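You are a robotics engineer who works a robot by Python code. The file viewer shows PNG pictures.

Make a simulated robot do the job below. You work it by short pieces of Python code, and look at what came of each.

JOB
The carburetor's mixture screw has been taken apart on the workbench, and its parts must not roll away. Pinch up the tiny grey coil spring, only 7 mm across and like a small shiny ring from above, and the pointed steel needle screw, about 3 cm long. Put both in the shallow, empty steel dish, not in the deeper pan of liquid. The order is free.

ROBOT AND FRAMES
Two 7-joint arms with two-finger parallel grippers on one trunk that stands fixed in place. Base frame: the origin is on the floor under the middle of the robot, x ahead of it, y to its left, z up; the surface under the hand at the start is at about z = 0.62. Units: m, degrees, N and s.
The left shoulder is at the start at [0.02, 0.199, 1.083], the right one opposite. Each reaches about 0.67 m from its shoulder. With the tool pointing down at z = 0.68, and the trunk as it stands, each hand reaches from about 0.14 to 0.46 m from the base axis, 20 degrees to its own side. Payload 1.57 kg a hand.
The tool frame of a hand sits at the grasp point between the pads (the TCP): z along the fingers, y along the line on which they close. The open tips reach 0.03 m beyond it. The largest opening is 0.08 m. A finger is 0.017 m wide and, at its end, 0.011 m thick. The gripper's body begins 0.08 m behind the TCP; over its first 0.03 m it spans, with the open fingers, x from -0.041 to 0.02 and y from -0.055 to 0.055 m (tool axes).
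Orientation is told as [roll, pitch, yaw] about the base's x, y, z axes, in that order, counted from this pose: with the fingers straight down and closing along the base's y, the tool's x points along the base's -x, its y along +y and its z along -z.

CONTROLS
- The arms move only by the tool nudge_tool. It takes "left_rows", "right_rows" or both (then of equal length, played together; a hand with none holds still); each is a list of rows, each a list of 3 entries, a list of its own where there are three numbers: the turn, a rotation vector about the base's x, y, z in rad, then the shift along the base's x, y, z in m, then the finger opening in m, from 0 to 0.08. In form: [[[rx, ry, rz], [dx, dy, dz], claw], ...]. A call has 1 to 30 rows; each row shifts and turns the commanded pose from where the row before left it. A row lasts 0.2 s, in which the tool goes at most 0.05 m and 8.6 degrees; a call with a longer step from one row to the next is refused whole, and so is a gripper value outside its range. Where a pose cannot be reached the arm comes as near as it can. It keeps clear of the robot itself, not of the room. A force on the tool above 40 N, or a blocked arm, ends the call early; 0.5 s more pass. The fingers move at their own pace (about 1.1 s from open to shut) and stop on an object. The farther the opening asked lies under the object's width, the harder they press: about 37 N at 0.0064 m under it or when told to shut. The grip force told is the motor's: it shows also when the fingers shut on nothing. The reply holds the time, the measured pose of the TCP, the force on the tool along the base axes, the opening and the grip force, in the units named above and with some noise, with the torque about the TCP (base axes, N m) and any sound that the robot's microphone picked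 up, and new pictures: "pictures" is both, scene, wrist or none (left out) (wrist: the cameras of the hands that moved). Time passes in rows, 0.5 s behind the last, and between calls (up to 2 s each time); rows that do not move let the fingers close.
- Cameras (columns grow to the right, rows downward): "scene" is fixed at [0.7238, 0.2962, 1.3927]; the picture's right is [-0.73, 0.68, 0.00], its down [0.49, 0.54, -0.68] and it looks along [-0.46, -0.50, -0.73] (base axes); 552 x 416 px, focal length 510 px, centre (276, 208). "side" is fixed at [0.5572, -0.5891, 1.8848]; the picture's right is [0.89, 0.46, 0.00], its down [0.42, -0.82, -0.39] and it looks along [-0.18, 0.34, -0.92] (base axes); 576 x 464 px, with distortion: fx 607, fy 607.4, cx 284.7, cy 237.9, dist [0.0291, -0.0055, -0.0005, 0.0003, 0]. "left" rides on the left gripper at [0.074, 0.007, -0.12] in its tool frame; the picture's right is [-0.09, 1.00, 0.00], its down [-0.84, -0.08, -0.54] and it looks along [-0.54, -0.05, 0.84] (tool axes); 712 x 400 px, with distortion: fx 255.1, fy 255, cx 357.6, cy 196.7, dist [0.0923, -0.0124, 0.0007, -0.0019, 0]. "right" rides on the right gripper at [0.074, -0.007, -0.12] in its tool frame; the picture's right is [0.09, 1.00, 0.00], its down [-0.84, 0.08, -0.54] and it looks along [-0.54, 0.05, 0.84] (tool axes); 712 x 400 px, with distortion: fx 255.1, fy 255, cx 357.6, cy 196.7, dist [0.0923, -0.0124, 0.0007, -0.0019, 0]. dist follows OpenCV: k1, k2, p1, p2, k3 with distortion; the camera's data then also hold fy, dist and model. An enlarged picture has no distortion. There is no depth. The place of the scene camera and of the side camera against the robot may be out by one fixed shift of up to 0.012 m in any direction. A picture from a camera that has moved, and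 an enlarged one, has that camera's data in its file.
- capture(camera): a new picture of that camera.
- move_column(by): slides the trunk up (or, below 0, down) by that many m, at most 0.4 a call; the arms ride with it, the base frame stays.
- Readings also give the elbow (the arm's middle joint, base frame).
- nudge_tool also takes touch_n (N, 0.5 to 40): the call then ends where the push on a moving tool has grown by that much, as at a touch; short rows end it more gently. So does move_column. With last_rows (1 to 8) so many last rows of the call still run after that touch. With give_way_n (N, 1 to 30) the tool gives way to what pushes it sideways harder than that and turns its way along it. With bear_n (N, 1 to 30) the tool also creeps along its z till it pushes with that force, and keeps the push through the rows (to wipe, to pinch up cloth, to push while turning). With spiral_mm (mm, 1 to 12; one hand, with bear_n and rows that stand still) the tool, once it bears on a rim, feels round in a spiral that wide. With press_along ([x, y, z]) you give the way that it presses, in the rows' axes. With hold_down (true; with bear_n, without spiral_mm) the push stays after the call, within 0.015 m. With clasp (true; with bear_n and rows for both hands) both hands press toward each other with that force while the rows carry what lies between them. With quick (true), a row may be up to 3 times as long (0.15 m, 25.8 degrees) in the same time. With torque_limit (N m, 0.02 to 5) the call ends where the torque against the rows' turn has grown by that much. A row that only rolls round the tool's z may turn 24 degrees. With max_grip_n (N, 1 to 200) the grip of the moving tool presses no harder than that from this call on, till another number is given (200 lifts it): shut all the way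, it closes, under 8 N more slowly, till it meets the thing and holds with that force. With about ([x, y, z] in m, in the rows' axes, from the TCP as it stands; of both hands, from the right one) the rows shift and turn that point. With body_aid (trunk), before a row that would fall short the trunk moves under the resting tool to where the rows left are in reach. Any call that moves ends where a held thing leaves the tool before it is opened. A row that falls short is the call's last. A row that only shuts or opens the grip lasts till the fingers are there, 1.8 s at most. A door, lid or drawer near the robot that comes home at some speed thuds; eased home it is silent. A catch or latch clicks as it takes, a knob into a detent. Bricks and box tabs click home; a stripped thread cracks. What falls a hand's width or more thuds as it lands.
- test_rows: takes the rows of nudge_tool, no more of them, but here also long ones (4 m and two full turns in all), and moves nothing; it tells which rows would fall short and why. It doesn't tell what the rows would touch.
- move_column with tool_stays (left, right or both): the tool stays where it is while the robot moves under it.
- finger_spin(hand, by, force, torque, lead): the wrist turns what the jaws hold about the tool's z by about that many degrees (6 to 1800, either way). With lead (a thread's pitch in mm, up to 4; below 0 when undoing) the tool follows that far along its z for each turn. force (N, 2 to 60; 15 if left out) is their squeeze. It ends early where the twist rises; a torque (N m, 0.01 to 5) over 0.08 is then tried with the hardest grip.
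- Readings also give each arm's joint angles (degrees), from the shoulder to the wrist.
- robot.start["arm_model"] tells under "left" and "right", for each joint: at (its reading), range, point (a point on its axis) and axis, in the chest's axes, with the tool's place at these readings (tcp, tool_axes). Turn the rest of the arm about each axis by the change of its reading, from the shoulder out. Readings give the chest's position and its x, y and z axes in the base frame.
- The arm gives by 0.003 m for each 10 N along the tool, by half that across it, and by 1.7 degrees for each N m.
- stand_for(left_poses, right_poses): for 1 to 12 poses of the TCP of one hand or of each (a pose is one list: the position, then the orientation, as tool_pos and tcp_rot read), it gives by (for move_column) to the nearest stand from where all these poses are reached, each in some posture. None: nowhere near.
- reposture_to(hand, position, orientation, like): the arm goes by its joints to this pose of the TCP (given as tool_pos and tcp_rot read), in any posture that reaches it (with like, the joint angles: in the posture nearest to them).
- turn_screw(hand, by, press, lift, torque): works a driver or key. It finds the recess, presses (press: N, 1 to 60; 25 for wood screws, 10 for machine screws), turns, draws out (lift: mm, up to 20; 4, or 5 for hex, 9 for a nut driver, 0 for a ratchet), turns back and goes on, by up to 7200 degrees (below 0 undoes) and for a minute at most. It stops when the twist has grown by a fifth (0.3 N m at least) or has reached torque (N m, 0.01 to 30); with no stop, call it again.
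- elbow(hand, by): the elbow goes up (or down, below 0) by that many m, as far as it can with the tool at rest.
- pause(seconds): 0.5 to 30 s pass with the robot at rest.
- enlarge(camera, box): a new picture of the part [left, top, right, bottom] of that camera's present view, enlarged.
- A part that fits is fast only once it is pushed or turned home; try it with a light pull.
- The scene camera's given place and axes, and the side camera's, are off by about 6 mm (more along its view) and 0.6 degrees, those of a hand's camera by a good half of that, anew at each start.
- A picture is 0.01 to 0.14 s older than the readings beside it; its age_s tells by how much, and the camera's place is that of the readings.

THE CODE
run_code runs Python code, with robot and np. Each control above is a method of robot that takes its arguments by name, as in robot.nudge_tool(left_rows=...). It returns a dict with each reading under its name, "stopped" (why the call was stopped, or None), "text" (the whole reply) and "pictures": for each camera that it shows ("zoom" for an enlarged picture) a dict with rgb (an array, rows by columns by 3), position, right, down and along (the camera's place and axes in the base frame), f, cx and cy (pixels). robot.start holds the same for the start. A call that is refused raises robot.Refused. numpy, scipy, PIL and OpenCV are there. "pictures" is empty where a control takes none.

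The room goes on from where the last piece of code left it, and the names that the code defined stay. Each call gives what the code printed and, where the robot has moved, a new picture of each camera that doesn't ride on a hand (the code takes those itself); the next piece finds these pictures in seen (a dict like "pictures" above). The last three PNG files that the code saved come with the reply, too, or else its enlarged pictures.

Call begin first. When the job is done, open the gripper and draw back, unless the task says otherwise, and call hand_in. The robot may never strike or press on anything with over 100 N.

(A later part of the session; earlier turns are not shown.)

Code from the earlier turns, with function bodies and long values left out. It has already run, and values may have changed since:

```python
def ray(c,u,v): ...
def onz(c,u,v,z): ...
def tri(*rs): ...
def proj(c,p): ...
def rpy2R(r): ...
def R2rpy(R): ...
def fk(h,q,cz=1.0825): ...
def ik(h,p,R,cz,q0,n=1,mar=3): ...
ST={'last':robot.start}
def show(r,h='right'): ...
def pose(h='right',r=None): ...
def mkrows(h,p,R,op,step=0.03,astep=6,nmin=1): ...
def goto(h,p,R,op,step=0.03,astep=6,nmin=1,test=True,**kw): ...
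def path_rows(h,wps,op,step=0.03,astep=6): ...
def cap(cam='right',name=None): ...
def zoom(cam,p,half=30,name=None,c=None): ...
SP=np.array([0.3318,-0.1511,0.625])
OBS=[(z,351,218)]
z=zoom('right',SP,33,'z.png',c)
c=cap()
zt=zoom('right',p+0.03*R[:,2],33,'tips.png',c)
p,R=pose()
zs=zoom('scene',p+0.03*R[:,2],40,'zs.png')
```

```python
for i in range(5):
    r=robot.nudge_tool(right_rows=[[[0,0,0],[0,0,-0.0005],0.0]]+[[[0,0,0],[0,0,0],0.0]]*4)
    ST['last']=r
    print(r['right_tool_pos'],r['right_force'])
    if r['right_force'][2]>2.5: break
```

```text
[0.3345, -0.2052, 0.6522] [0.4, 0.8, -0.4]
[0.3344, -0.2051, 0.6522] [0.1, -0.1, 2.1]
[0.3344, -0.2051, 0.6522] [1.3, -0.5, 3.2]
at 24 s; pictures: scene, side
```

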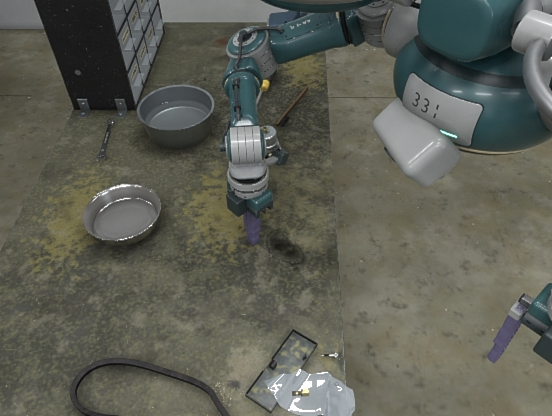

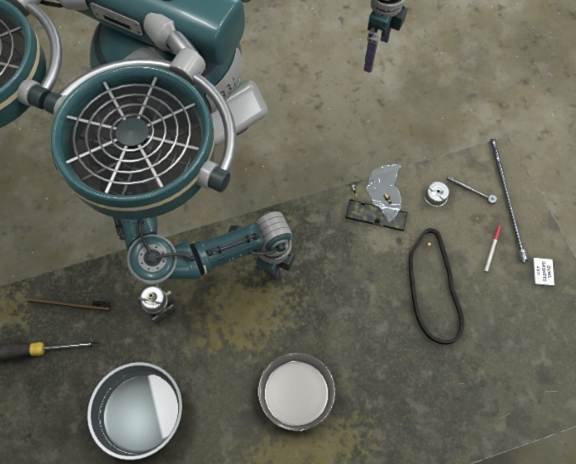

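```python
ZB=0.6222
r=goto('right',[0.335,-0.205,0.70],rpy2R([0,0,0]),0.025,step=0.015,test=False)
zd1=robot.enlarge(camera='side',box=[247,351,347,431])['pictures']['zoom']
zd2=robot.enlarge(camera='scene',box=[73,175,173,250])['pictures']['zoom']
q0=np.array(r['right_joint angles'])
for cz in (0.97,0.93,0.88,0.83):
  for lean in (10,15,20,25,30):
    R=rpy2R([0,-lean,-24])
    tip=np.array([0.485,-0.41,0.63]);p=tip-0.03*R[:,2]
    e,q=ik('right',p,R,cz,q0)[0]
    print(cz,lean,round(e,1),q.round(0),fk('right',q,cz)[2][3])
```

```text
t 24.9 stop None pos [0.3359, -0.2043, 0.6971] rot [0.0, 0.0, 0.2] F [-0.4, -0.2, -0.2] open 0.0251 gf 0.0 q [67.1, 50.0, -75.4, 104.9, 75.1, -90.6, 52.7] elb [0.1816, -0.3662, 0.9078] cz 0.9722
   ["right joints allow a turn about the tool's z of: [120.0, -220.0]"]
0.97 10 12.5 [ 73.  30. -66.  13.  70. -67.   7.] [ 0.2335 -0.296   0.9163]
0.97 15 0.0 [ 72.  34. -73.  22.  75. -64.  12.] [ 0.2238 -0.3122  0.9108]
0.97 20 0.0 [ 66.  45. -71.  46.  68. -61.  27.] [ 0.1941 -0.3503  0.9018]
0.97 25 0.0 [ 61.  50. -70.  58.  61. -58.  36.] [ 0.1753 -0.3671  0.896 ]
0.97 30 0.0 [ 57.  54. -69.  67.  54. -54.  44.] [ 0.1603 -0.378   0.8916]
0.93 10 7.3 [ 78.  30. -63.  13.  66. -73.   6.] [ 0.2369 -0.2976  0.8968]
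0.93 15 0.0 [ 75.  41. -73.  36.  73. -71.  19.] [ 0.2126 -0.3364  0.8865]
0.93 20 0.0 [ 71.  49. -71.  53.  68. -68.  29.] [ 0.1894 -0.362   0.879 ]
0.93 25 0.0 [ 66.  54. -69.  64.  62. -64.  37.] [ 0.1716 -0.3768  0.8729]
0.93 30 0.0 [ 59.  57. -63.  73.  54. -62.  43.] [ 0.1557 -0.3857  0.8625]
0.88 10 4.3 [ 84.  30. -55.  13.  56. -81.   5.] [ 0.2389 -0.2985  0.8727]
0.88 15 0.0 [ 80.  43. -69.  41.  69. -79.  21.] [ 0.2095 -0.345   0.8552]
0.88 20 0.0 [ 77.  51. -71.  57.  68. -75.  30.] [ 0.1878 -0.3685  0.8494]
0.88 25 0.0 [ 72.  56. -68.  68.  64. -72.  36.] [ 0.1705 -0.3827  0.8416]
0.88 30 0.0 [ 68.  60. -67.  77.  59. -69.  42.] [ 0.1553 -0.3931  0.8369]
0.83 10 5.1 [ 90.  29. -45.  13.  45. -88.   4.] [ 0.2383 -0.2983  0.8484]
0.83 15 0.0 [ 86.  43. -68.  41.  68. -87.  19.] [ 0.2124 -0.3434  0.828 ]
0.83 20 0.0 [ 81.  50. -65.  57.  66. -85.  28.] [ 0.1916 -0.3669  0.815 ]
0.83 25 0.0 [ 80.  56. -68.  69.  66. -80.  35.] [ 0.1732 -0.3836  0.8125]
0.83 30 0.0 [ 74.  60. -64.  78.  61. -77.  40.] [ 0.1582 -0.394   0.803 ]
at 25 s; pictures: scene, side, 064_zoom.png, 065_zoom.png
```

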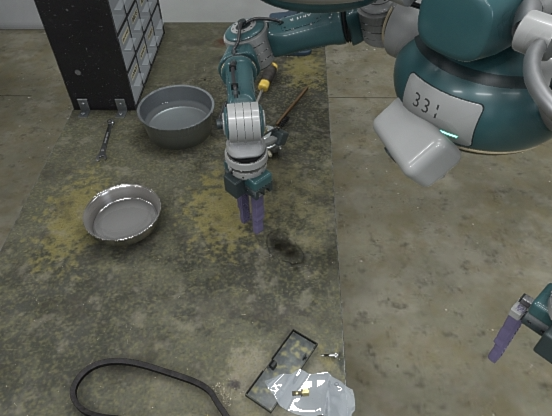

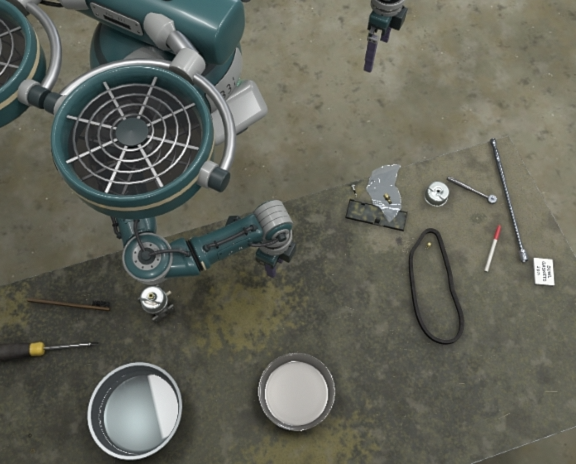

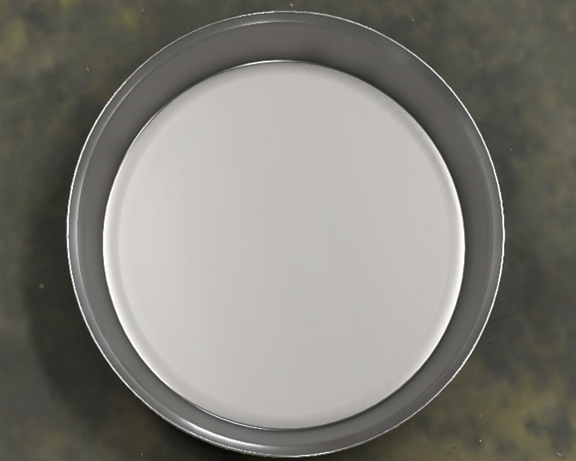

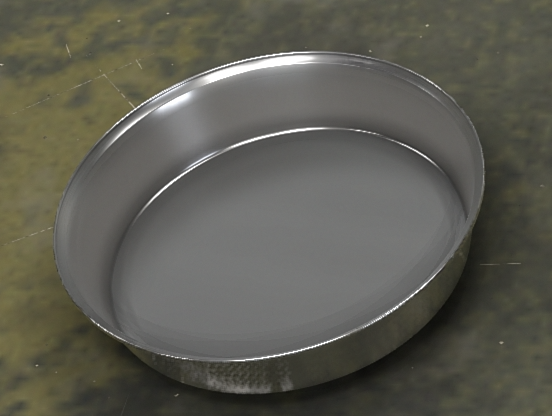

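```python
r=show(robot.move_column(by=-0.05,tool_stays='right'))
RD=rpy2R([0,-20,-24])
tipD=np.array([0.478,-0.406,0.70])
r=goto('right',[0.335,-0.205,0.735],None,0.025,step=0.015,test=False)
goto('right',tipD-0.03*RD[:,2],RD,0.025,step=0.02,astep=4,test='only')
```

```text
t 26.4 stop None pos [0.3362, -0.2041, 0.6971] rot [0.0, 0.0, 0.2] F [1.2, -0.4, 0.7] open 0.0251 gf 0.1 q [73.4, 50.6, -72.7, 107.0, 81.2, -97.2, 54.1] elb [0.184, -0.3681, 0.8821] cz 0.923
t 27.4 stop None pos [0.3339, -0.2047, 0.7342] rot [0.0, 0.0, 0.3] F [0.3, -0.5, -0.7] open 0.0251 gf 0.0 q [78.0, 50.1, -69.8, 107.2, 85.8, -102.7, 54.9] elb [0.188, -0.3651, 0.8978] cz 0.923
   ["right joints allow a turn about the tool's z of: [120.0, -220.0]"]
TEST every row is in reach
at 27 s; pictures: scene, side
```

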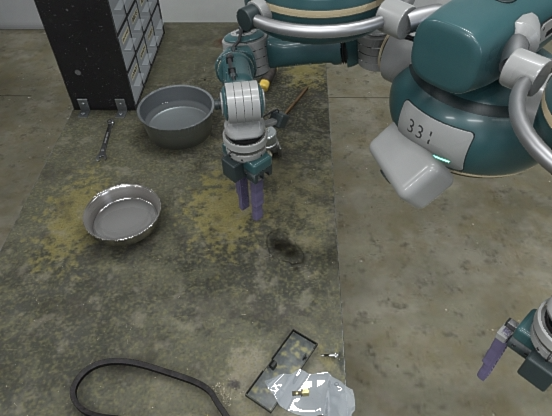

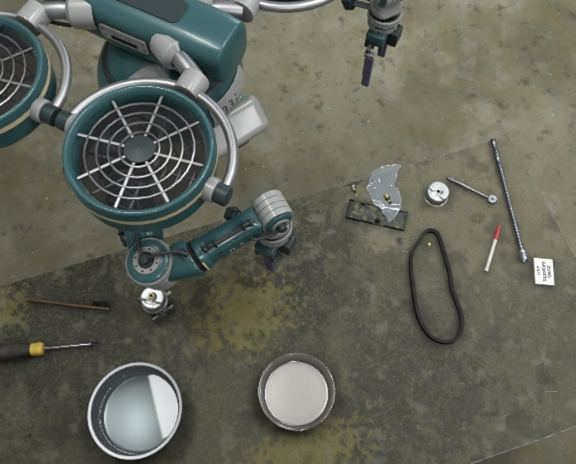

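```python
r=goto('right',tipD-0.03*RD[:,2],RD,0.012,step=0.02,astep=4,test=False)
r=show(robot.pause(seconds=0.5))
c=cap()
p,R=pose()
zs=zoom('scene',p+0.05*R[:,2],60,'zs.png')
zq=zoom('side',p+0.05*R[:,2],60,'zq.png')
```

```text
t 30.9 stop None pos [0.4673, -0.4021, 0.727] rot [0.0, -19.9, -24.1] F [-1.1, -1.0, -0.1] open 0.0127 gf 0.1 q [77.3, 53.0, -66.3, 62.8, 66.5, -81.2, 31.3] elb [0.1791, -0.3775, 0.8999] cz 0.923
   ["right joints allow a turn about the tool's z of: [140.0, -200.0]"]
t 31.4 stop None pos [0.4674, -0.4021, 0.7271] rot [0.0, -19.9, -24.1] F [0.3, -0.6, 0.1] open 0.0151 gf 0.0 q [77.3, 53.0, -66.3, 62.8, 66.5, -81.2, 31.3] elb [0.1813, -0.374, 0.8978] cz 0.923
at 31 s; pictures: scene, side, right.png, zs.png, zq.png
```

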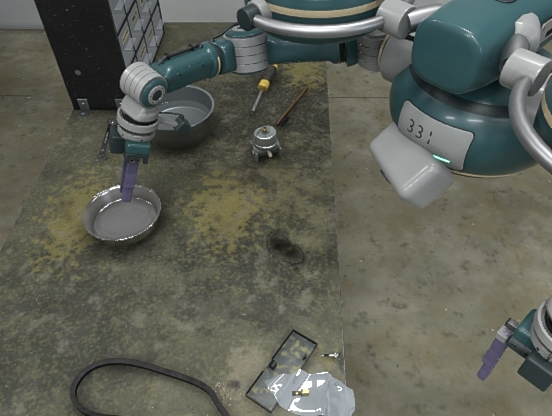

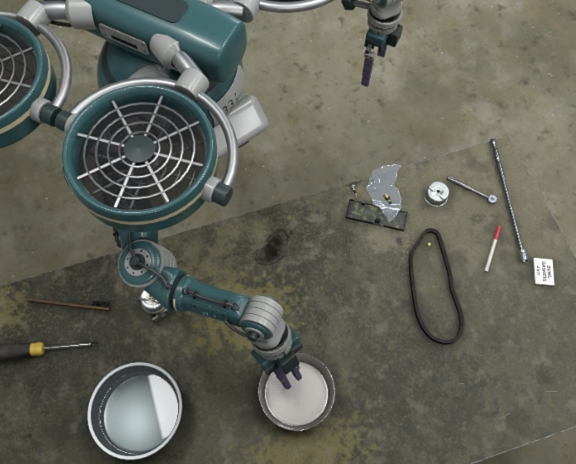

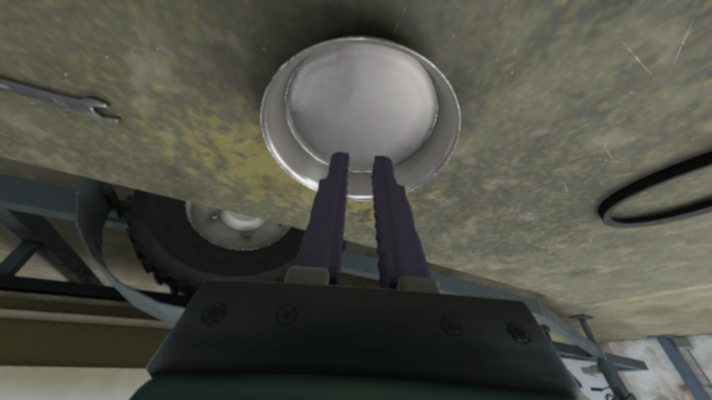

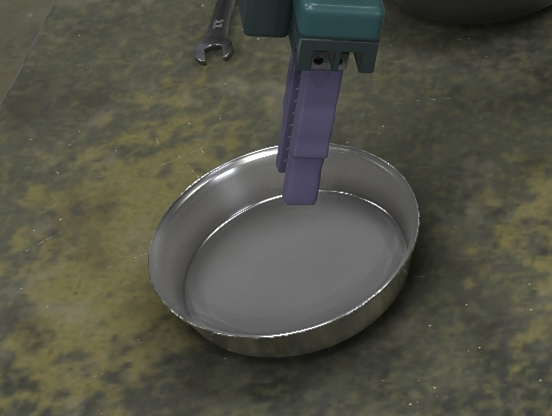

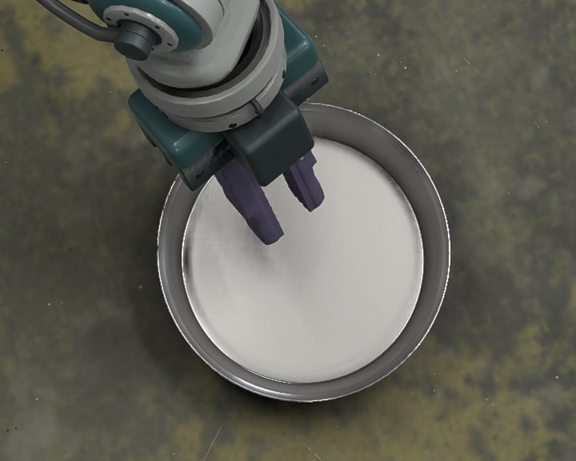

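```python
print([onz(c,u,v,0.656) for u,v in [(261,115),(461,120),(358,37),(360,198)]])
r=show(robot.pause(seconds=1.0))
p,R=pose()
r=goto('right',[p[0],p[1],0.667],RD,0.012,step=0.01,touch_n=4)
r=show(robot.nudge_tool(right_rows=[[[0,0,0],[0,0,-0.001],0.012]]*18,touch_n=2.5))
r=show(robot.pause(seconds=0.6))
p,R=pose()
zs=zoom('scene',p+0.03*R[:,2],50,'zs.png')
```

```text
[array([ 0.4481, -0.4719,  0.656 ]), array([ 0.4963, -0.3346,  0.656 ]), array([ 0.4218, -0.3878,  0.656 ]), array([ 0.5644, -0.4348,  0.656 ])]
t 32.4 stop None pos [0.4674, -0.4021, 0.7271] rot [0.0, -19.9, -24.1] F [0.2, 0.9, 0.2] open 0.013 gf 0.0 q [77.3, 53.0, -66.3, 62.8, 66.5, -81.2, 31.3] elb [0.1821, -0.3748, 0.898] cz 0.923
TEST every row is in reach
t 35.1 stop None pos [0.4696, -0.4021, 0.6674] rot [0.0, -19.9, -24.1] F [0.5, 0.1, -0.5] open 0.0129 gf 0.0 q [69.3, 51.1, -66.7, 59.6, 65.1, -72.2, 31.7] elb [0.1825, -0.3704, 0.8749] cz 0.923
   ["right joints allow a turn about the tool's z of: [140.0, -200.0]"]
t 36.8 stop stopped in row 6 (right hand): the force on the tool changed by as much as was asked; the commanded pose now lies on the row's line, as far along as the tool got pos [0.4687, -0.4014, 0.6656] rot [0.0, -19.9, -24.1] F [0.6, 0.4, 0.7] open 0.0129 gf 0.0 q [68.9, 51.1, -66.7, 59.4, 65.0, -71.8, 31.6] elb [0.1811, -0.3713, 0.8722] cz 0.9229
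   ["right joints allow a turn about the tool's z of: [140.0, -200.0]", "stopped in row 6 (right hand): the force on the tool changed by as much as was asked; the commanded pose now lies on the row's line, as far along as the tool got"]
t 37.4 stop None pos [0.4675, -0.4015, 0.6648] rot [0.0, -19.9, -24.1] F [-0.4, 0.4, 0.9] open 0.0129 gf 0.1 q [68.8, 51.3, -66.7, 60.0, 65.0, -71.8, 32.0] elb [0.1822, -0.3716, 0.8718] cz 0.923
at 37 s; pictures: scene, side, zs.png
```

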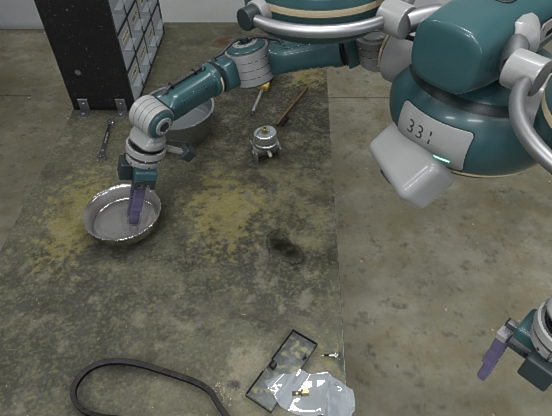

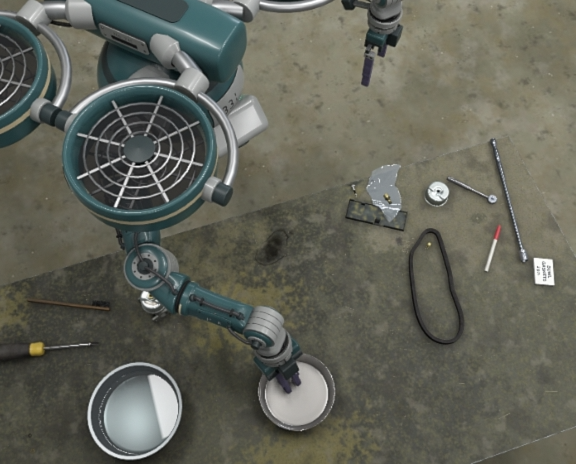

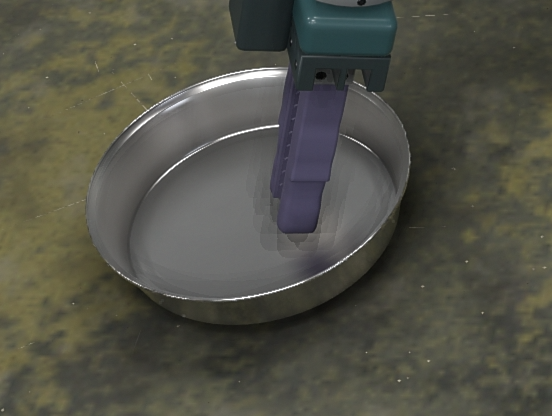

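```python
r=show(robot.nudge_tool(right_rows=[[[0,0,0],[0,0,-0.001],0.012]]*14,touch_n=3.5))
r=show(robot.pause(seconds=0.6))
p,R=pose()
zs=zoom('scene',p+0.03*R[:,2],50,'zs.png')
```

```text
t 38.4 stop stopped in row 3 (right hand): the force on the tool changed by as much as was asked; the commanded pose now lies on the row's line, as far along as the tool got pos [0.4676, -0.4017, 0.6648] rot [0.0, -19.9, -24.1] F [-0.4, 0.7, 0.5] open 0.0129 gf 0.0 q [68.8, 51.3, -66.6, 59.9, 65.0, -71.8, 31.9] elb [0.1806, -0.3724, 0.8701] cz 0.923
   ["right joints allow a turn about the tool's z of: [150.0, -200.0]", "stopped in row 3 (right hand): the force on the tool changed by as much as was asked; the commanded pose now lies on the row's line, as far along as the tool got"]
t 39.0 stop None pos [0.4676, -0.4018, 0.6648] rot [0.0, -19.9, -24.1] F [0.0, -0.3, 0.1] open 0.0129 gf 0.1 q [68.8, 51.3, -66.6, 59.9, 65.0, -71.8, 31.9] elb [0.1795, -0.3718, 0.872] cz 0.923
at 39 s; pictures: scene, side, zs.png
```

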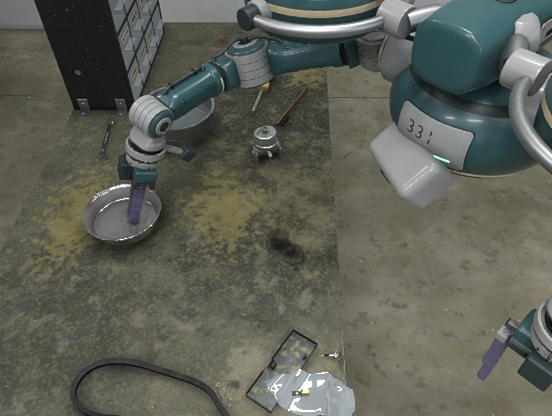

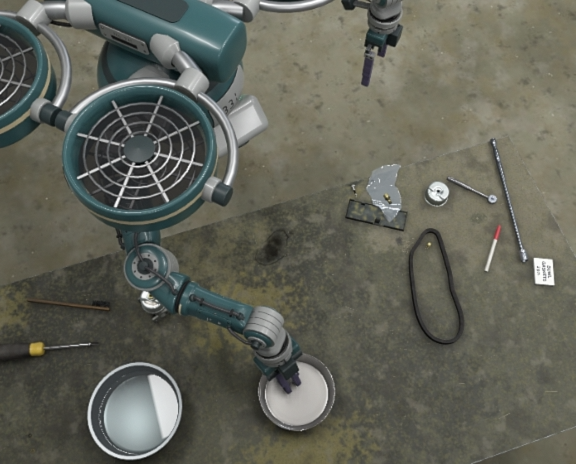

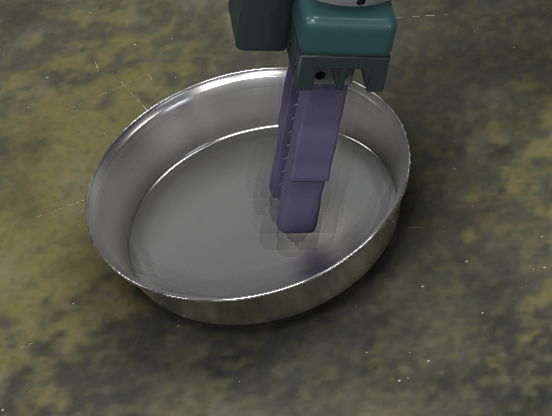

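```python
print(r['right_ft_torque'])
for i in range(5):
    r=robot.nudge_tool(right_rows=[[[0,0,0],[0,0,-0.0005],0.012]]+[[[0,0,0],[0,0,0],0.012]]*5)
    ST['last']=r
    print(r['right_tool_pos'],r['right_force'],r['right_ft_torque'])
    if r['right_force'][2]>3: break
c=cap()
p,R=pose()
zt=zoom('right',p+0.03*R[:,2],50,'tips.png',c)
# floor edge from the fixed cameras
for zz in (0.624,0.628,0.632,0.636):
    a=np.array([onz(zd1,u,v,zz) for u,v in [(103,245),(465,245),(284,60),(284,429)]])
    b=np.array([onz(zd2,u,v,zz) for u,v in [(320,128),(205,160),(135,218),(400,141)]])
    cen=a.mean(0);print(zz,cen,np.linalg.norm(a-cen,axis=1),np.linalg.norm(b-cen,axis=1))
```

```text
[0.02, 0.02, 0.01]
[0.4676, -0.4017, 0.6648] [0.2, -0.5, 0.0] [-0.02, 0.0, 0.0]
[0.4676, -0.4017, 0.6648] [-0.7, 0.2, 1.8] [0.03, 0.01, 0.04]
[0.4676, -0.4018, 0.6648] [-0.5, 0.4, 2.0] [0.02, 0.03, 0.01]
[0.4676, -0.4018, 0.6648] [-0.6, 0.8, 4.8] [0.04, 0.01, 0.02]
0.624 [ 0.4926 -0.4109  0.624 ] [0.0639 0.0638 0.0645 0.0631] [0.0751 0.0681 0.0618 0.0771]
0.628 [ 0.4928 -0.4115  0.628 ] [0.0637 0.0636 0.0643 0.0629] [0.0711 0.0634 0.0579 0.0745]
0.632 [ 0.493 -0.412  0.632] [0.0635 0.0634 0.0641 0.0627] [0.0672 0.0587 0.054  0.072 ]
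0.636 [ 0.4932 -0.4126  0.636 ] [0.0633 0.0632 0.0639 0.0625] [0.0634 0.054  0.0504 0.0698]
at 44 s; pictures: scene, side, right.png, tips.png
```

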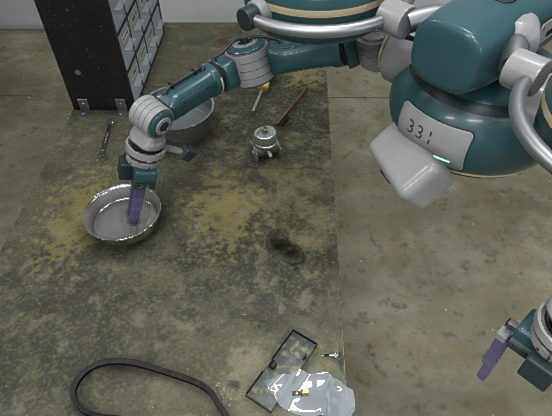

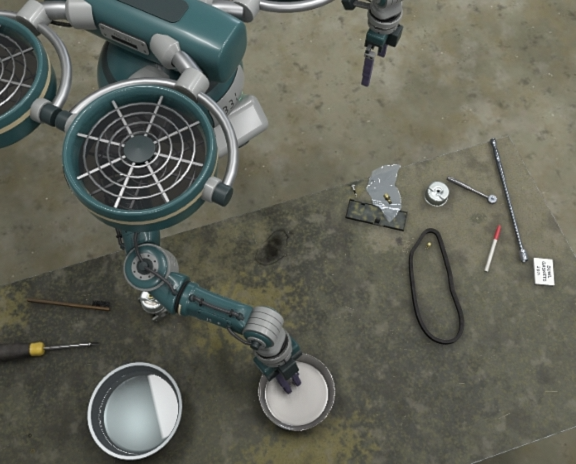

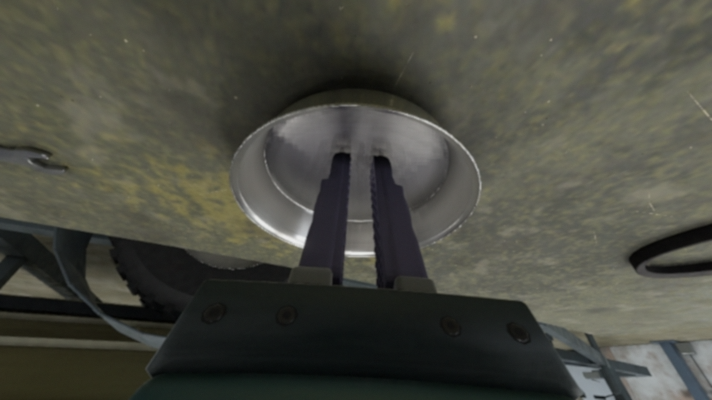

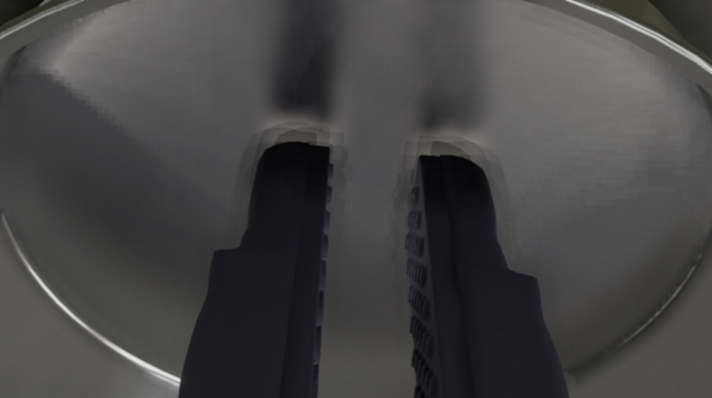

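```python
PD=np.array([0.4676,-0.4018,0.6648])
r=goto('right',[PD[0],PD[1],0.73],RD,0.022,step=0.012,test=False)
RS=rpy2R([0,0,0])
r=goto('right',[0.335,-0.1543,0.72],RS,0.022,step=0.02,astep=4)
r=goto('right',[0.335,-0.1543,0.675],RS,0.022,step=0.01,test=False)
r=show(robot.pause(seconds=0.8))
c=cap()
p,R=pose()
zt=zoom('right',p+0.035*R[:,2],33,'tips.png',c)
zs=zoom('scene',SP,33,'zs.png')
```

```text
t 45.8 stop None pos [0.4683, -0.4023, 0.7288] rot [0.1, -20.1, -24.1] F [-0.6, 0.4, 0.1] open 0.0217 gf 0.1 q [76.4, 52.5, -64.1, 62.6, 65.4, -82.0, 31.0] elb [0.1808, -0.376, 0.8968] cz 0.923
   ["right joints allow a turn about the tool's z of: [200.0, -200.0]"]
TEST every row is in reach
t 49.3 stop None pos [0.3342, -0.1539, 0.7184] rot [-0.1, -0.1, 0.2] F [0.0, 0.7, 0.9] open 0.0217 gf 0.0 q [77.9, 40.8, -72.5, 106.5, 83.6, -101.6, 63.5] elb [0.2151, -0.3361, 0.8858] cz 0.9205
   ["right joints allow a turn about the tool's z of: [110.0, -230.0]"]
t 50.7 stop None pos [0.3353, -0.1541, 0.676] rot [0.1, 0.1, 0.1] F [0.6, -1.0, 0.2] open 0.0217 gf 0.1 q [72.2, 41.2, -75.2, 105.5, 78.0, -96.2, 61.8] elb [0.2089, -0.3372, 0.8666] cz 0.9206
   ["right joints allow a turn about the tool's z of: [110.0, -230.0]"]
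t 51.5 stop None pos [0.3353, -0.1541, 0.6762] rot [0.1, 0.1, 0.2] F [0.3, -0.8, -0.6] open 0.0217 gf 0.0 q [72.2, 41.2, -75.2, 105.6, 78.0, -96.2, 61.8] elb [0.2089, -0.3372, 0.8666] cz 0.9206
at 52 s; pictures: scene, side, right.png, tips.png, zs.png
```

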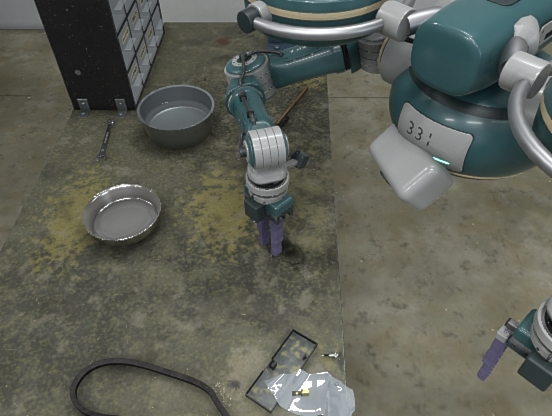

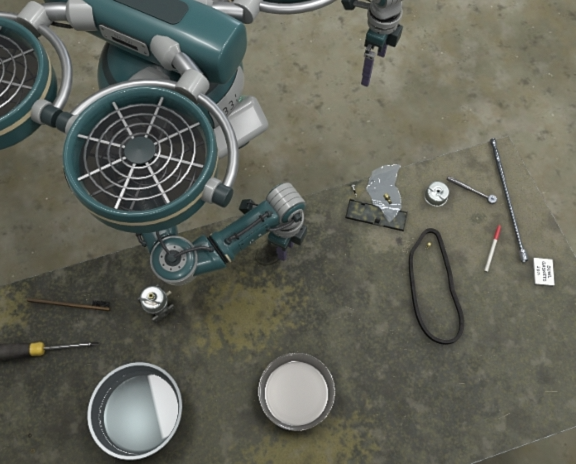

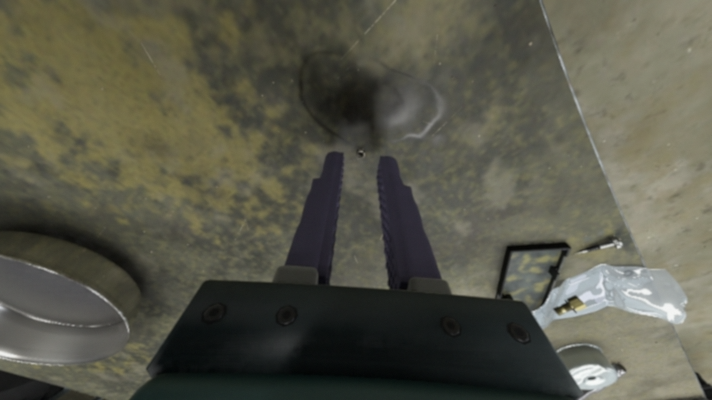

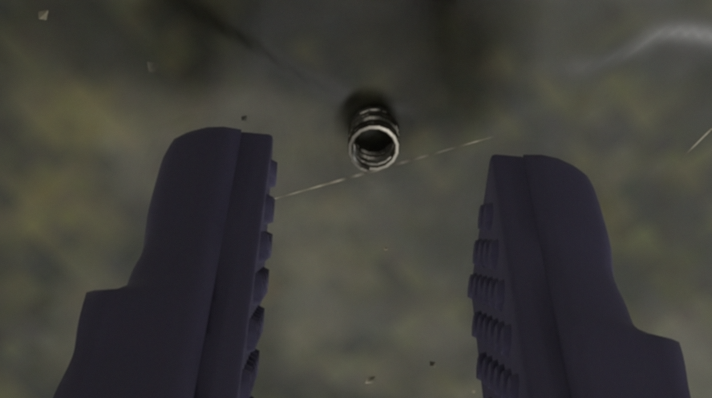

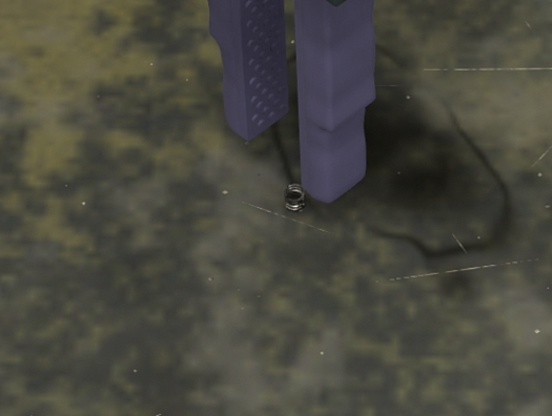

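```python
OBS.append((zt,374,149))
print(tri(*[ray(*o) for o in OBS]))
a=onz(zt,272,135,p[2]-0.03);b=onz(zt,492,155,p[2]-0.03)
print('tips near corners',a,b,(a+b)/2,(a+b)/2-p)
for zz in (0.629,0.631): print('spring top',onz(zt,374,149,zz)-p)
print('spring bottom near edge',onz(zt,373,104,ZB)-p, 'dia',np.linalg.norm(onz(zt,348,149,0.63)-onz(zt,400,149,0.63)))
```

```text
(array([ 0.336 , -0.1518,  0.6263]), [0.00010185078036273958, 0.0001299718002627452, 9.16985076627962e-05])
tips near corners [ 0.3267 -0.1636  0.6462] [ 0.3268 -0.1405  0.6462] [ 0.3267 -0.1521  0.6462] [-0.0086  0.002  -0.03  ]
spring top [-0.0006  0.0021 -0.0472]
spring top [-0.0015  0.002  -0.0452]
spring bottom near edge [-0.0034  0.0018 -0.054 ] dia 0.006019065693489112
at 52 s; pictures: none, as the robot has not moved
```

```python
r=goto('right',[0.3348,-0.1541,0.658],RS,0.022,step=0.004,test=False)
r=show(robot.pause(seconds=0.5))
r=goto('right',[0.3348,-0.1541,0.6531],RS,0.022,step=0.0015,test=False)
r=show(robot.pause(seconds=0.6))
c=cap()
p,R=pose()
zt=zoom('right',p+0.028*R[:,2],33,'tips.png',c)
```

```text
t 52.9 stop None pos [0.3371, -0.1546, 0.6581] rot [0.1, 0.1, 0.2] F [0.1, -0.2, 0.0] open 0.0217 gf 0.2 q [70.0, 41.0, -76.3, 104.5, 75.7, -94.0, 60.9] elb [0.2083, -0.3373, 0.8587] cz 0.9206
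   ["right joints allow a turn about the tool's z of: [110.0, -230.0]"]
t 53.4 stop None pos [0.3371, -0.1545, 0.6582] rot [0.1, 0.1, 0.2] F [0.5, -0.8, 0.6] open 0.0217 gf 0.1 q [70.1, 41.1, -76.2, 104.5, 75.8, -94.0, 61.0] elb [0.2083, -0.3373, 0.8587] cz 0.9206
t 54.6 stop None pos [0.3333, -0.1539, 0.6536] rot [0.1, 0.0, -0.4] F [1.3, 0.0, -0.2] open 0.0217 gf 0.1 q [69.3, 41.2, -76.5, 105.0, 75.1, -93.4, 61.9] elb [0.2058, -0.3369, 0.8591] cz 0.9206
   ["right joints allow a turn about the tool's z of: [110.0, -230.0]"]
t 55.2 stop None pos [0.3333, -0.1538, 0.6536] rot [0.1, 0.0, -0.4] F [-0.2, -0.1, -0.4] open 0.0217 gf 0.0 q [69.3, 41.2, -76.5, 105.0, 75.1, -93.4, 61.9] elb [0.2058, -0.3369, 0.8591] cz 0.9206
at 55 s; pictures: scene, side, right.png, tips.png
```

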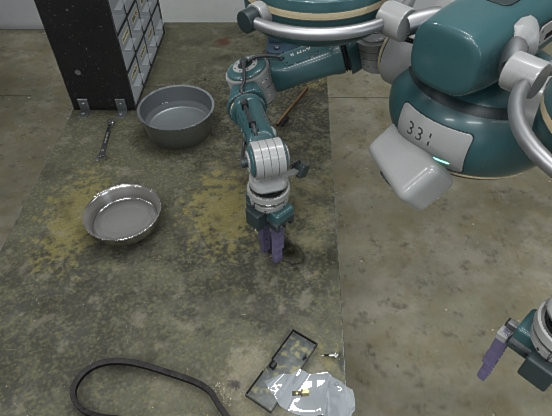

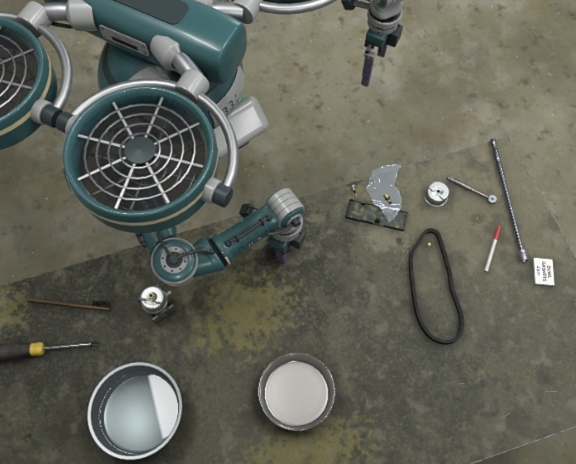

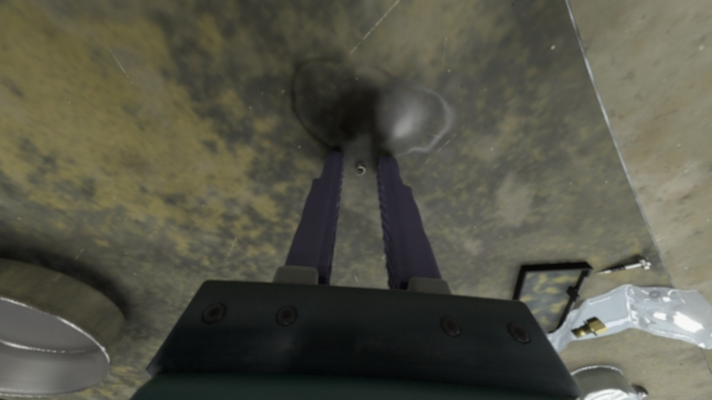

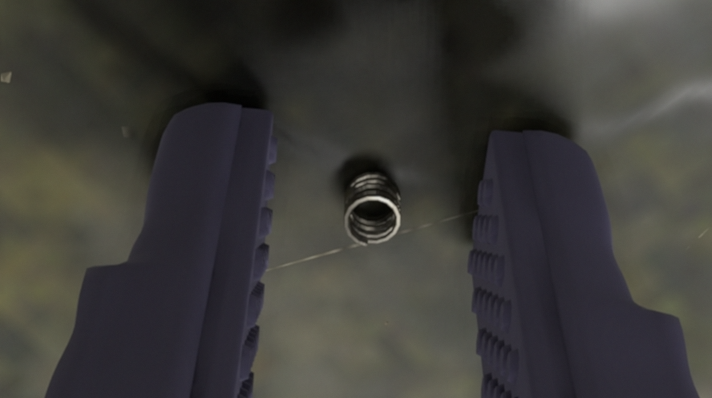

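```python
Z=[0,0,0]
r=show(robot.nudge_tool(right_rows=[[Z,[0.0004,0,-0.0005],0.022]]+[[Z,Z,0.022]]*2))
r=show(robot.nudge_tool(right_rows=[[Z,Z,0.0]]*6,max_grip_n=5))
for i in range(3):
    r=show(robot.pause(seconds=0.8))
c=cap()
p,R=pose()
zt=zoom('right',p+0.028*R[:,2],33,'tips.png',c)
```

```text
t 55.8 stop None pos [0.3337, -0.1558, 0.6531] rot [0.1, 0.0, -0.4] F [-0.5, -0.6, -0.2] open 0.0217 gf 0.0 q [69.3, 41.2, -76.5, 104.8, 75.1, -93.4, 61.7] elb [0.2058, -0.3369, 0.8591] cz 0.9206
   ["right joints allow a turn about the tool's z of: [110.0, -230.0]"]
t 58.4 stop None pos [0.3339, -0.1558, 0.6531] rot [0.1, 0.0, -0.4] F [-0.1, -0.1, -0.3] open 0.0064 gf 5.6 q [69.3, 41.2, -76.5, 104.7, 75.1, -93.4, 61.7] elb [0.2058, -0.3369, 0.8591] cz 0.9206
   ["right joints allow a turn about the tool's z of: [110.0, -230.0]"]
t 59.2 stop None pos [0.3339, -0.1558, 0.6531] rot [0.1, 0.0, -0.4] F [1.0, 0.1, -0.2] open 0.0064 gf 5.5 q [69.3, 41.2, -76.5, 104.7, 75.1, -93.4, 61.7] elb [0.2058, -0.3369, 0.8591] cz 0.9206
t 60.0 stop None pos [0.3339, -0.1558, 0.6531] rot [0.1, 0.0, -0.4] F [-0.5, 0.1, -0.5] open 0.0064 gf 5.7 q [69.3, 41.2, -76.5, 104.7, 75.1, -93.4, 61.7] elb [0.2058, -0.3369, 0.8591] cz 0.9206
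t 60.8 stop None pos [0.3339, -0.1558, 0.6531] rot [0.1, 0.0, -0.4] F [-0.2, 0.2, 0.0] open 0.0064 gf 5.5 q [69.3, 41.2, -76.5, 104.7, 75.1, -93.4, 61.7] elb [0.2058, -0.3369, 0.8591] cz 0.9206
at 61 s; pictures: scene, side, right.png, tips.png
```

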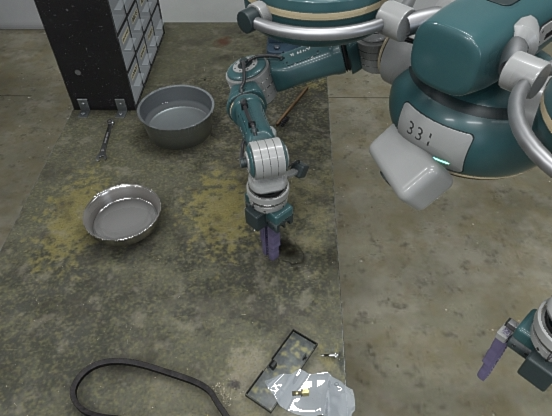

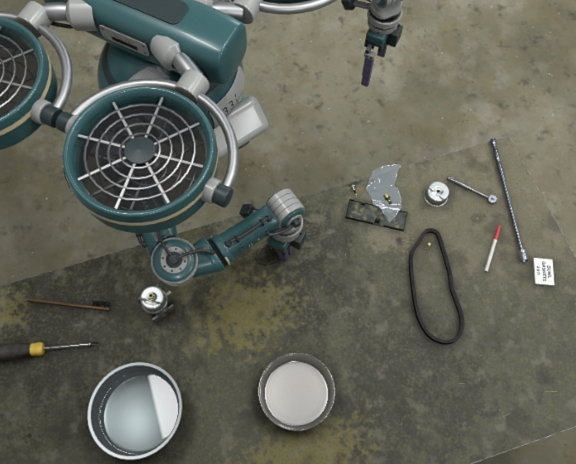

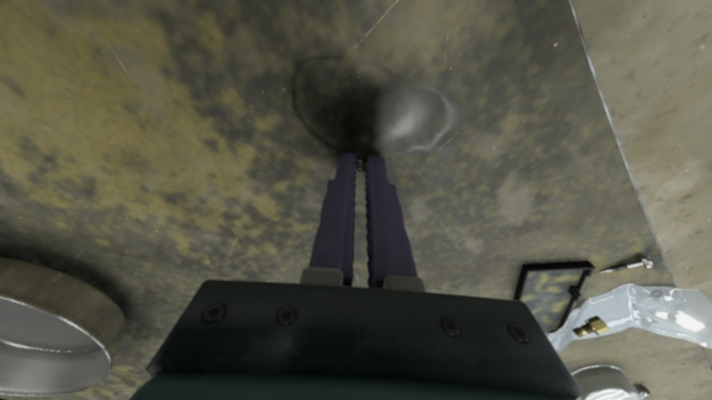

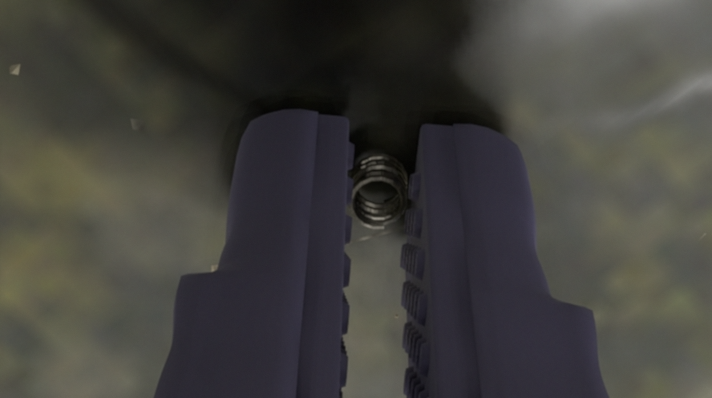

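```python
r=show(robot.nudge_tool(right_rows=[[Z,[0,0,0.002],0.0]]*4+[[Z,[0,0,0.004],0.0]]*4))
c=cap()
p,R=pose()
zt=zoom('right',p+0.028*R[:,2],33,'tips.png',c)
zs=zoom('scene',p+0.035*R[:,2],33,'zs.png')
```

```text
t 62.8 stop None pos [0.3332, -0.1534, 0.678] rot [0.1, -0.1, -0.4] F [-1.3, -0.4, -0.7] open 0.0064 gf 5.4 q [72.0, 41.3, -74.5, 106.2, 78.0, -96.7, 62.7] elb [0.2091, -0.3403, 0.866] cz 0.9206
   ["right joints allow a turn about the tool's z of: [110.0, -230.0]"]
at 63 s; pictures: scene, side, right.png, tips.png, zs.png
```

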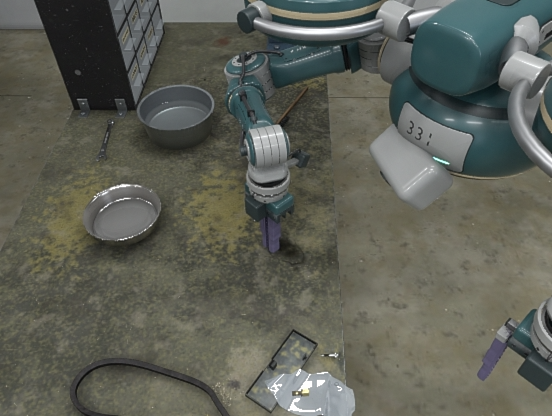

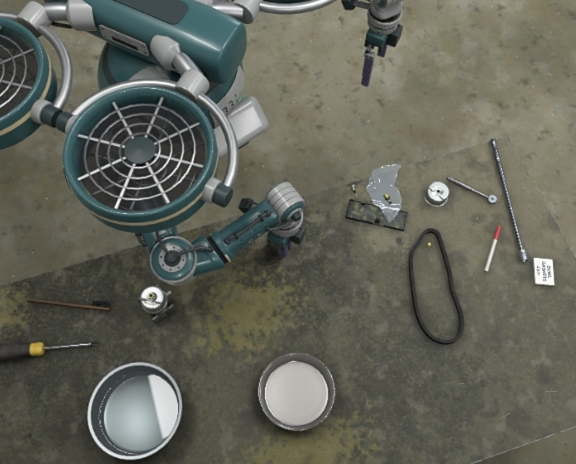

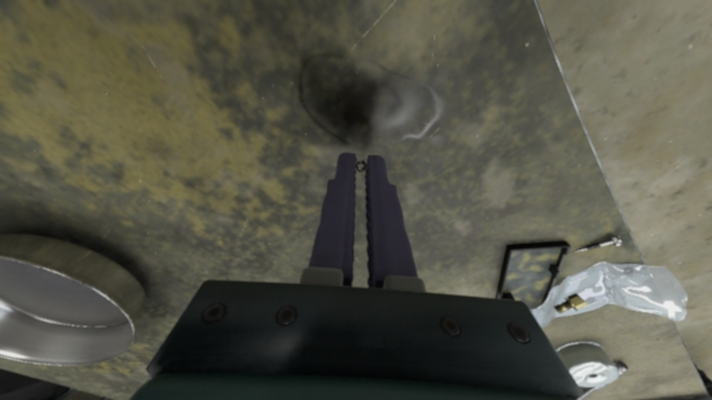

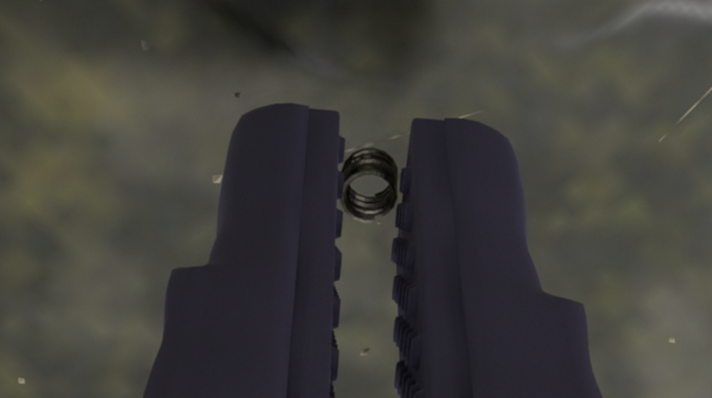

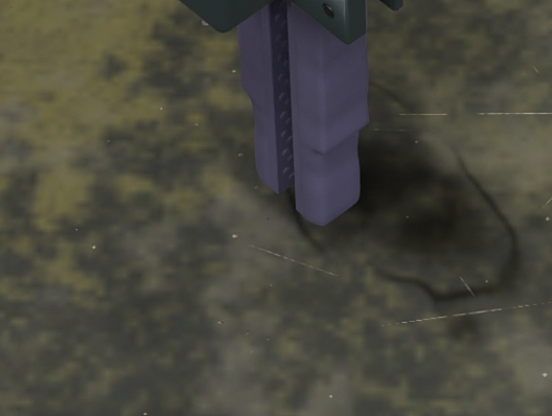

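```python
r=goto('right',[0.334,-0.154,0.725],RS,0.0,step=0.012,test=False)
r=goto('right',[0.463,-0.415,0.725],RD,0.0,step=0.015,astep=3)
r=goto('right',[0.463,-0.415,0.673],RD,0.0,step=0.008,test=False)
c=cap()
p,R=pose()
zt=zoom('right',p+0.028*R[:,2],33,'tips.png',c)
```

```text
t 63.9 stop None pos [0.3349, -0.1563, 0.724] rot [0.1, 0.0, 0.1] F [0.4, -0.4, -0.2] open 0.0064 gf 5.3 q [77.6, 41.0, -70.7, 106.5, 84.0, -103.1, 63.2] elb [0.2173, -0.3381, 0.8857] cz 0.9206
   ["right joints allow a turn about the tool's z of: [110.0, -230.0]"]
TEST every row is in reach
t 68.4 stop None pos [0.462, -0.4126, 0.7262] rot [-0.4, -20.1, -23.8] F [-0.1, -0.1, 0.7] open 0.0059 gf 3.8 q [76.1, 54.7, -65.7, 63.7, 66.7, -80.6, 30.2] elb [0.1786, -0.38, 0.8978] cz 0.9267
   ["right joints allow a turn about the tool's z of: [140.0, -200.0]"]
t 70.4 stop None pos [0.4627, -0.4148, 0.6728] rot [0.1, -19.7, -24.2] F [0.0, 0.8, 0.1] open 0.0059 gf 4.1 q [69.1, 52.8, -65.9, 59.1, 66.1, -72.3, 29.4] elb [0.1777, -0.3759, 0.8753] cz 0.9267
   ["right joints allow a turn about the tool's z of: [150.0, -200.0]"]
at 70 s; pictures: scene, side, right.png, tips.png
```

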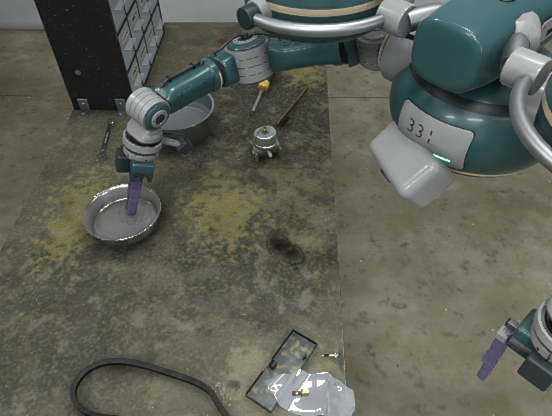

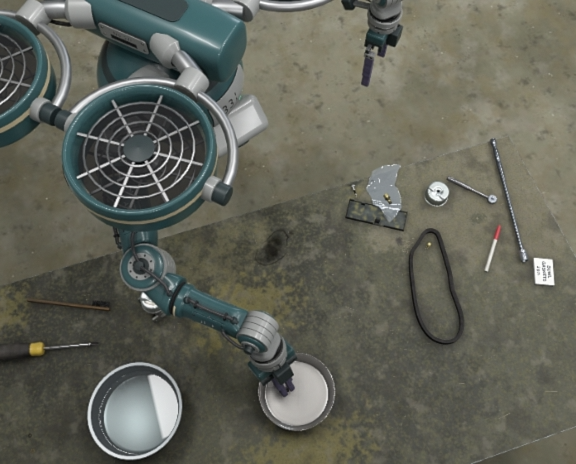

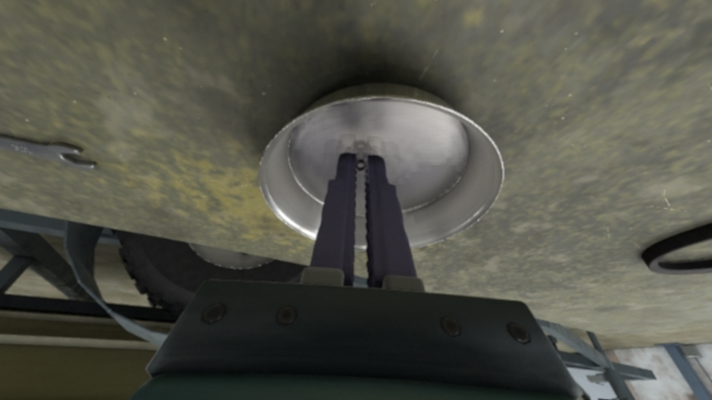

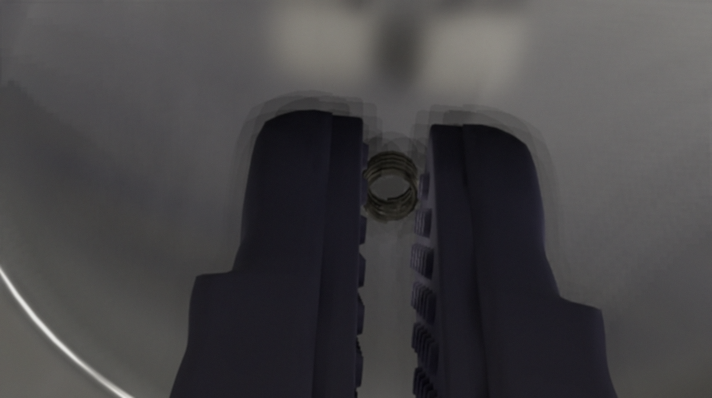

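```python
r=show(robot.nudge_tool(right_rows=[[Z,[0,0,-0.001],0.0]]*11,touch_n=3))
p,R=pose()
if p[2]<0.667:
    r=show(robot.nudge_tool(right_rows=[[Z,[0,0,0.0004],0.0]]+[[Z,Z,0.0]]*2))
    r=show(robot.nudge_tool(right_rows=[[Z,Z,0.010]]*3+[[Z,Z,0.014]]*2+[[Z,Z,0.02]]*3))
    r=show(robot.pause(seconds=1.0))
c=cap()
p,R=pose()
zt=zoom('right',p+0.028*R[:,2],40,'tips.png',c)
```

```text
t 72.7 stop stopped in row 9 (right hand): the force on the tool changed by as much as was asked; the commanded pose now lies on the row's line, as far along as the tool got pos [0.4639, -0.4151, 0.6669] rot [0.4, -19.9, -24.3] F [0.3, -0.5, -0.5] open 0.0059 gf 3.5 q [68.2, 52.7, -65.6, 58.6, 66.3, -71.2, 29.1] elb [0.1747, -0.374, 0.8742] cz 0.9267
   ["right joints allow a turn about the tool's z of: [150.0, -200.0]", "stopped in row 9 (right hand): the force on the tool changed by as much as was asked; the commanded pose now lies on the row's line, as far along as the tool got"]
t 73.3 stop None pos [0.4639, -0.415, 0.667] rot [0.4, -19.9, -24.3] F [1.1, -0.3, -0.1] open 0.0059 gf 3.8 q [68.2, 52.7, -65.6, 58.6, 66.3, -71.2, 29.1] elb [0.1747, -0.374, 0.8742] cz 0.9267
   ["right joints allow a turn about the tool's z of: [150.0, -200.0]"]
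t 76.3 stop None pos [0.4639, -0.415, 0.667] rot [0.4, -19.9, -24.3] F [-0.5, -0.2, -0.4] open 0.0204 gf 0.1 q [68.2, 52.7, -65.6, 58.6, 66.3, -71.2, 29.1] elb [0.1747, -0.374, 0.8742] cz 0.9267
   ["right joints allow a turn about the tool's z of: [150.0, -200.0]"]
t 77.3 stop None pos [0.4639, -0.415, 0.667] rot [0.4, -19.9, -24.3] F [-0.1, 0.4, 0.2] open 0.0204 gf 0.0 q [68.2, 52.7, -65.6, 58.6, 66.3, -71.2, 29.1] elb [0.1747, -0.374, 0.8742] cz 0.9267
at 77 s; pictures: scene, side, right.png, tips.png
```

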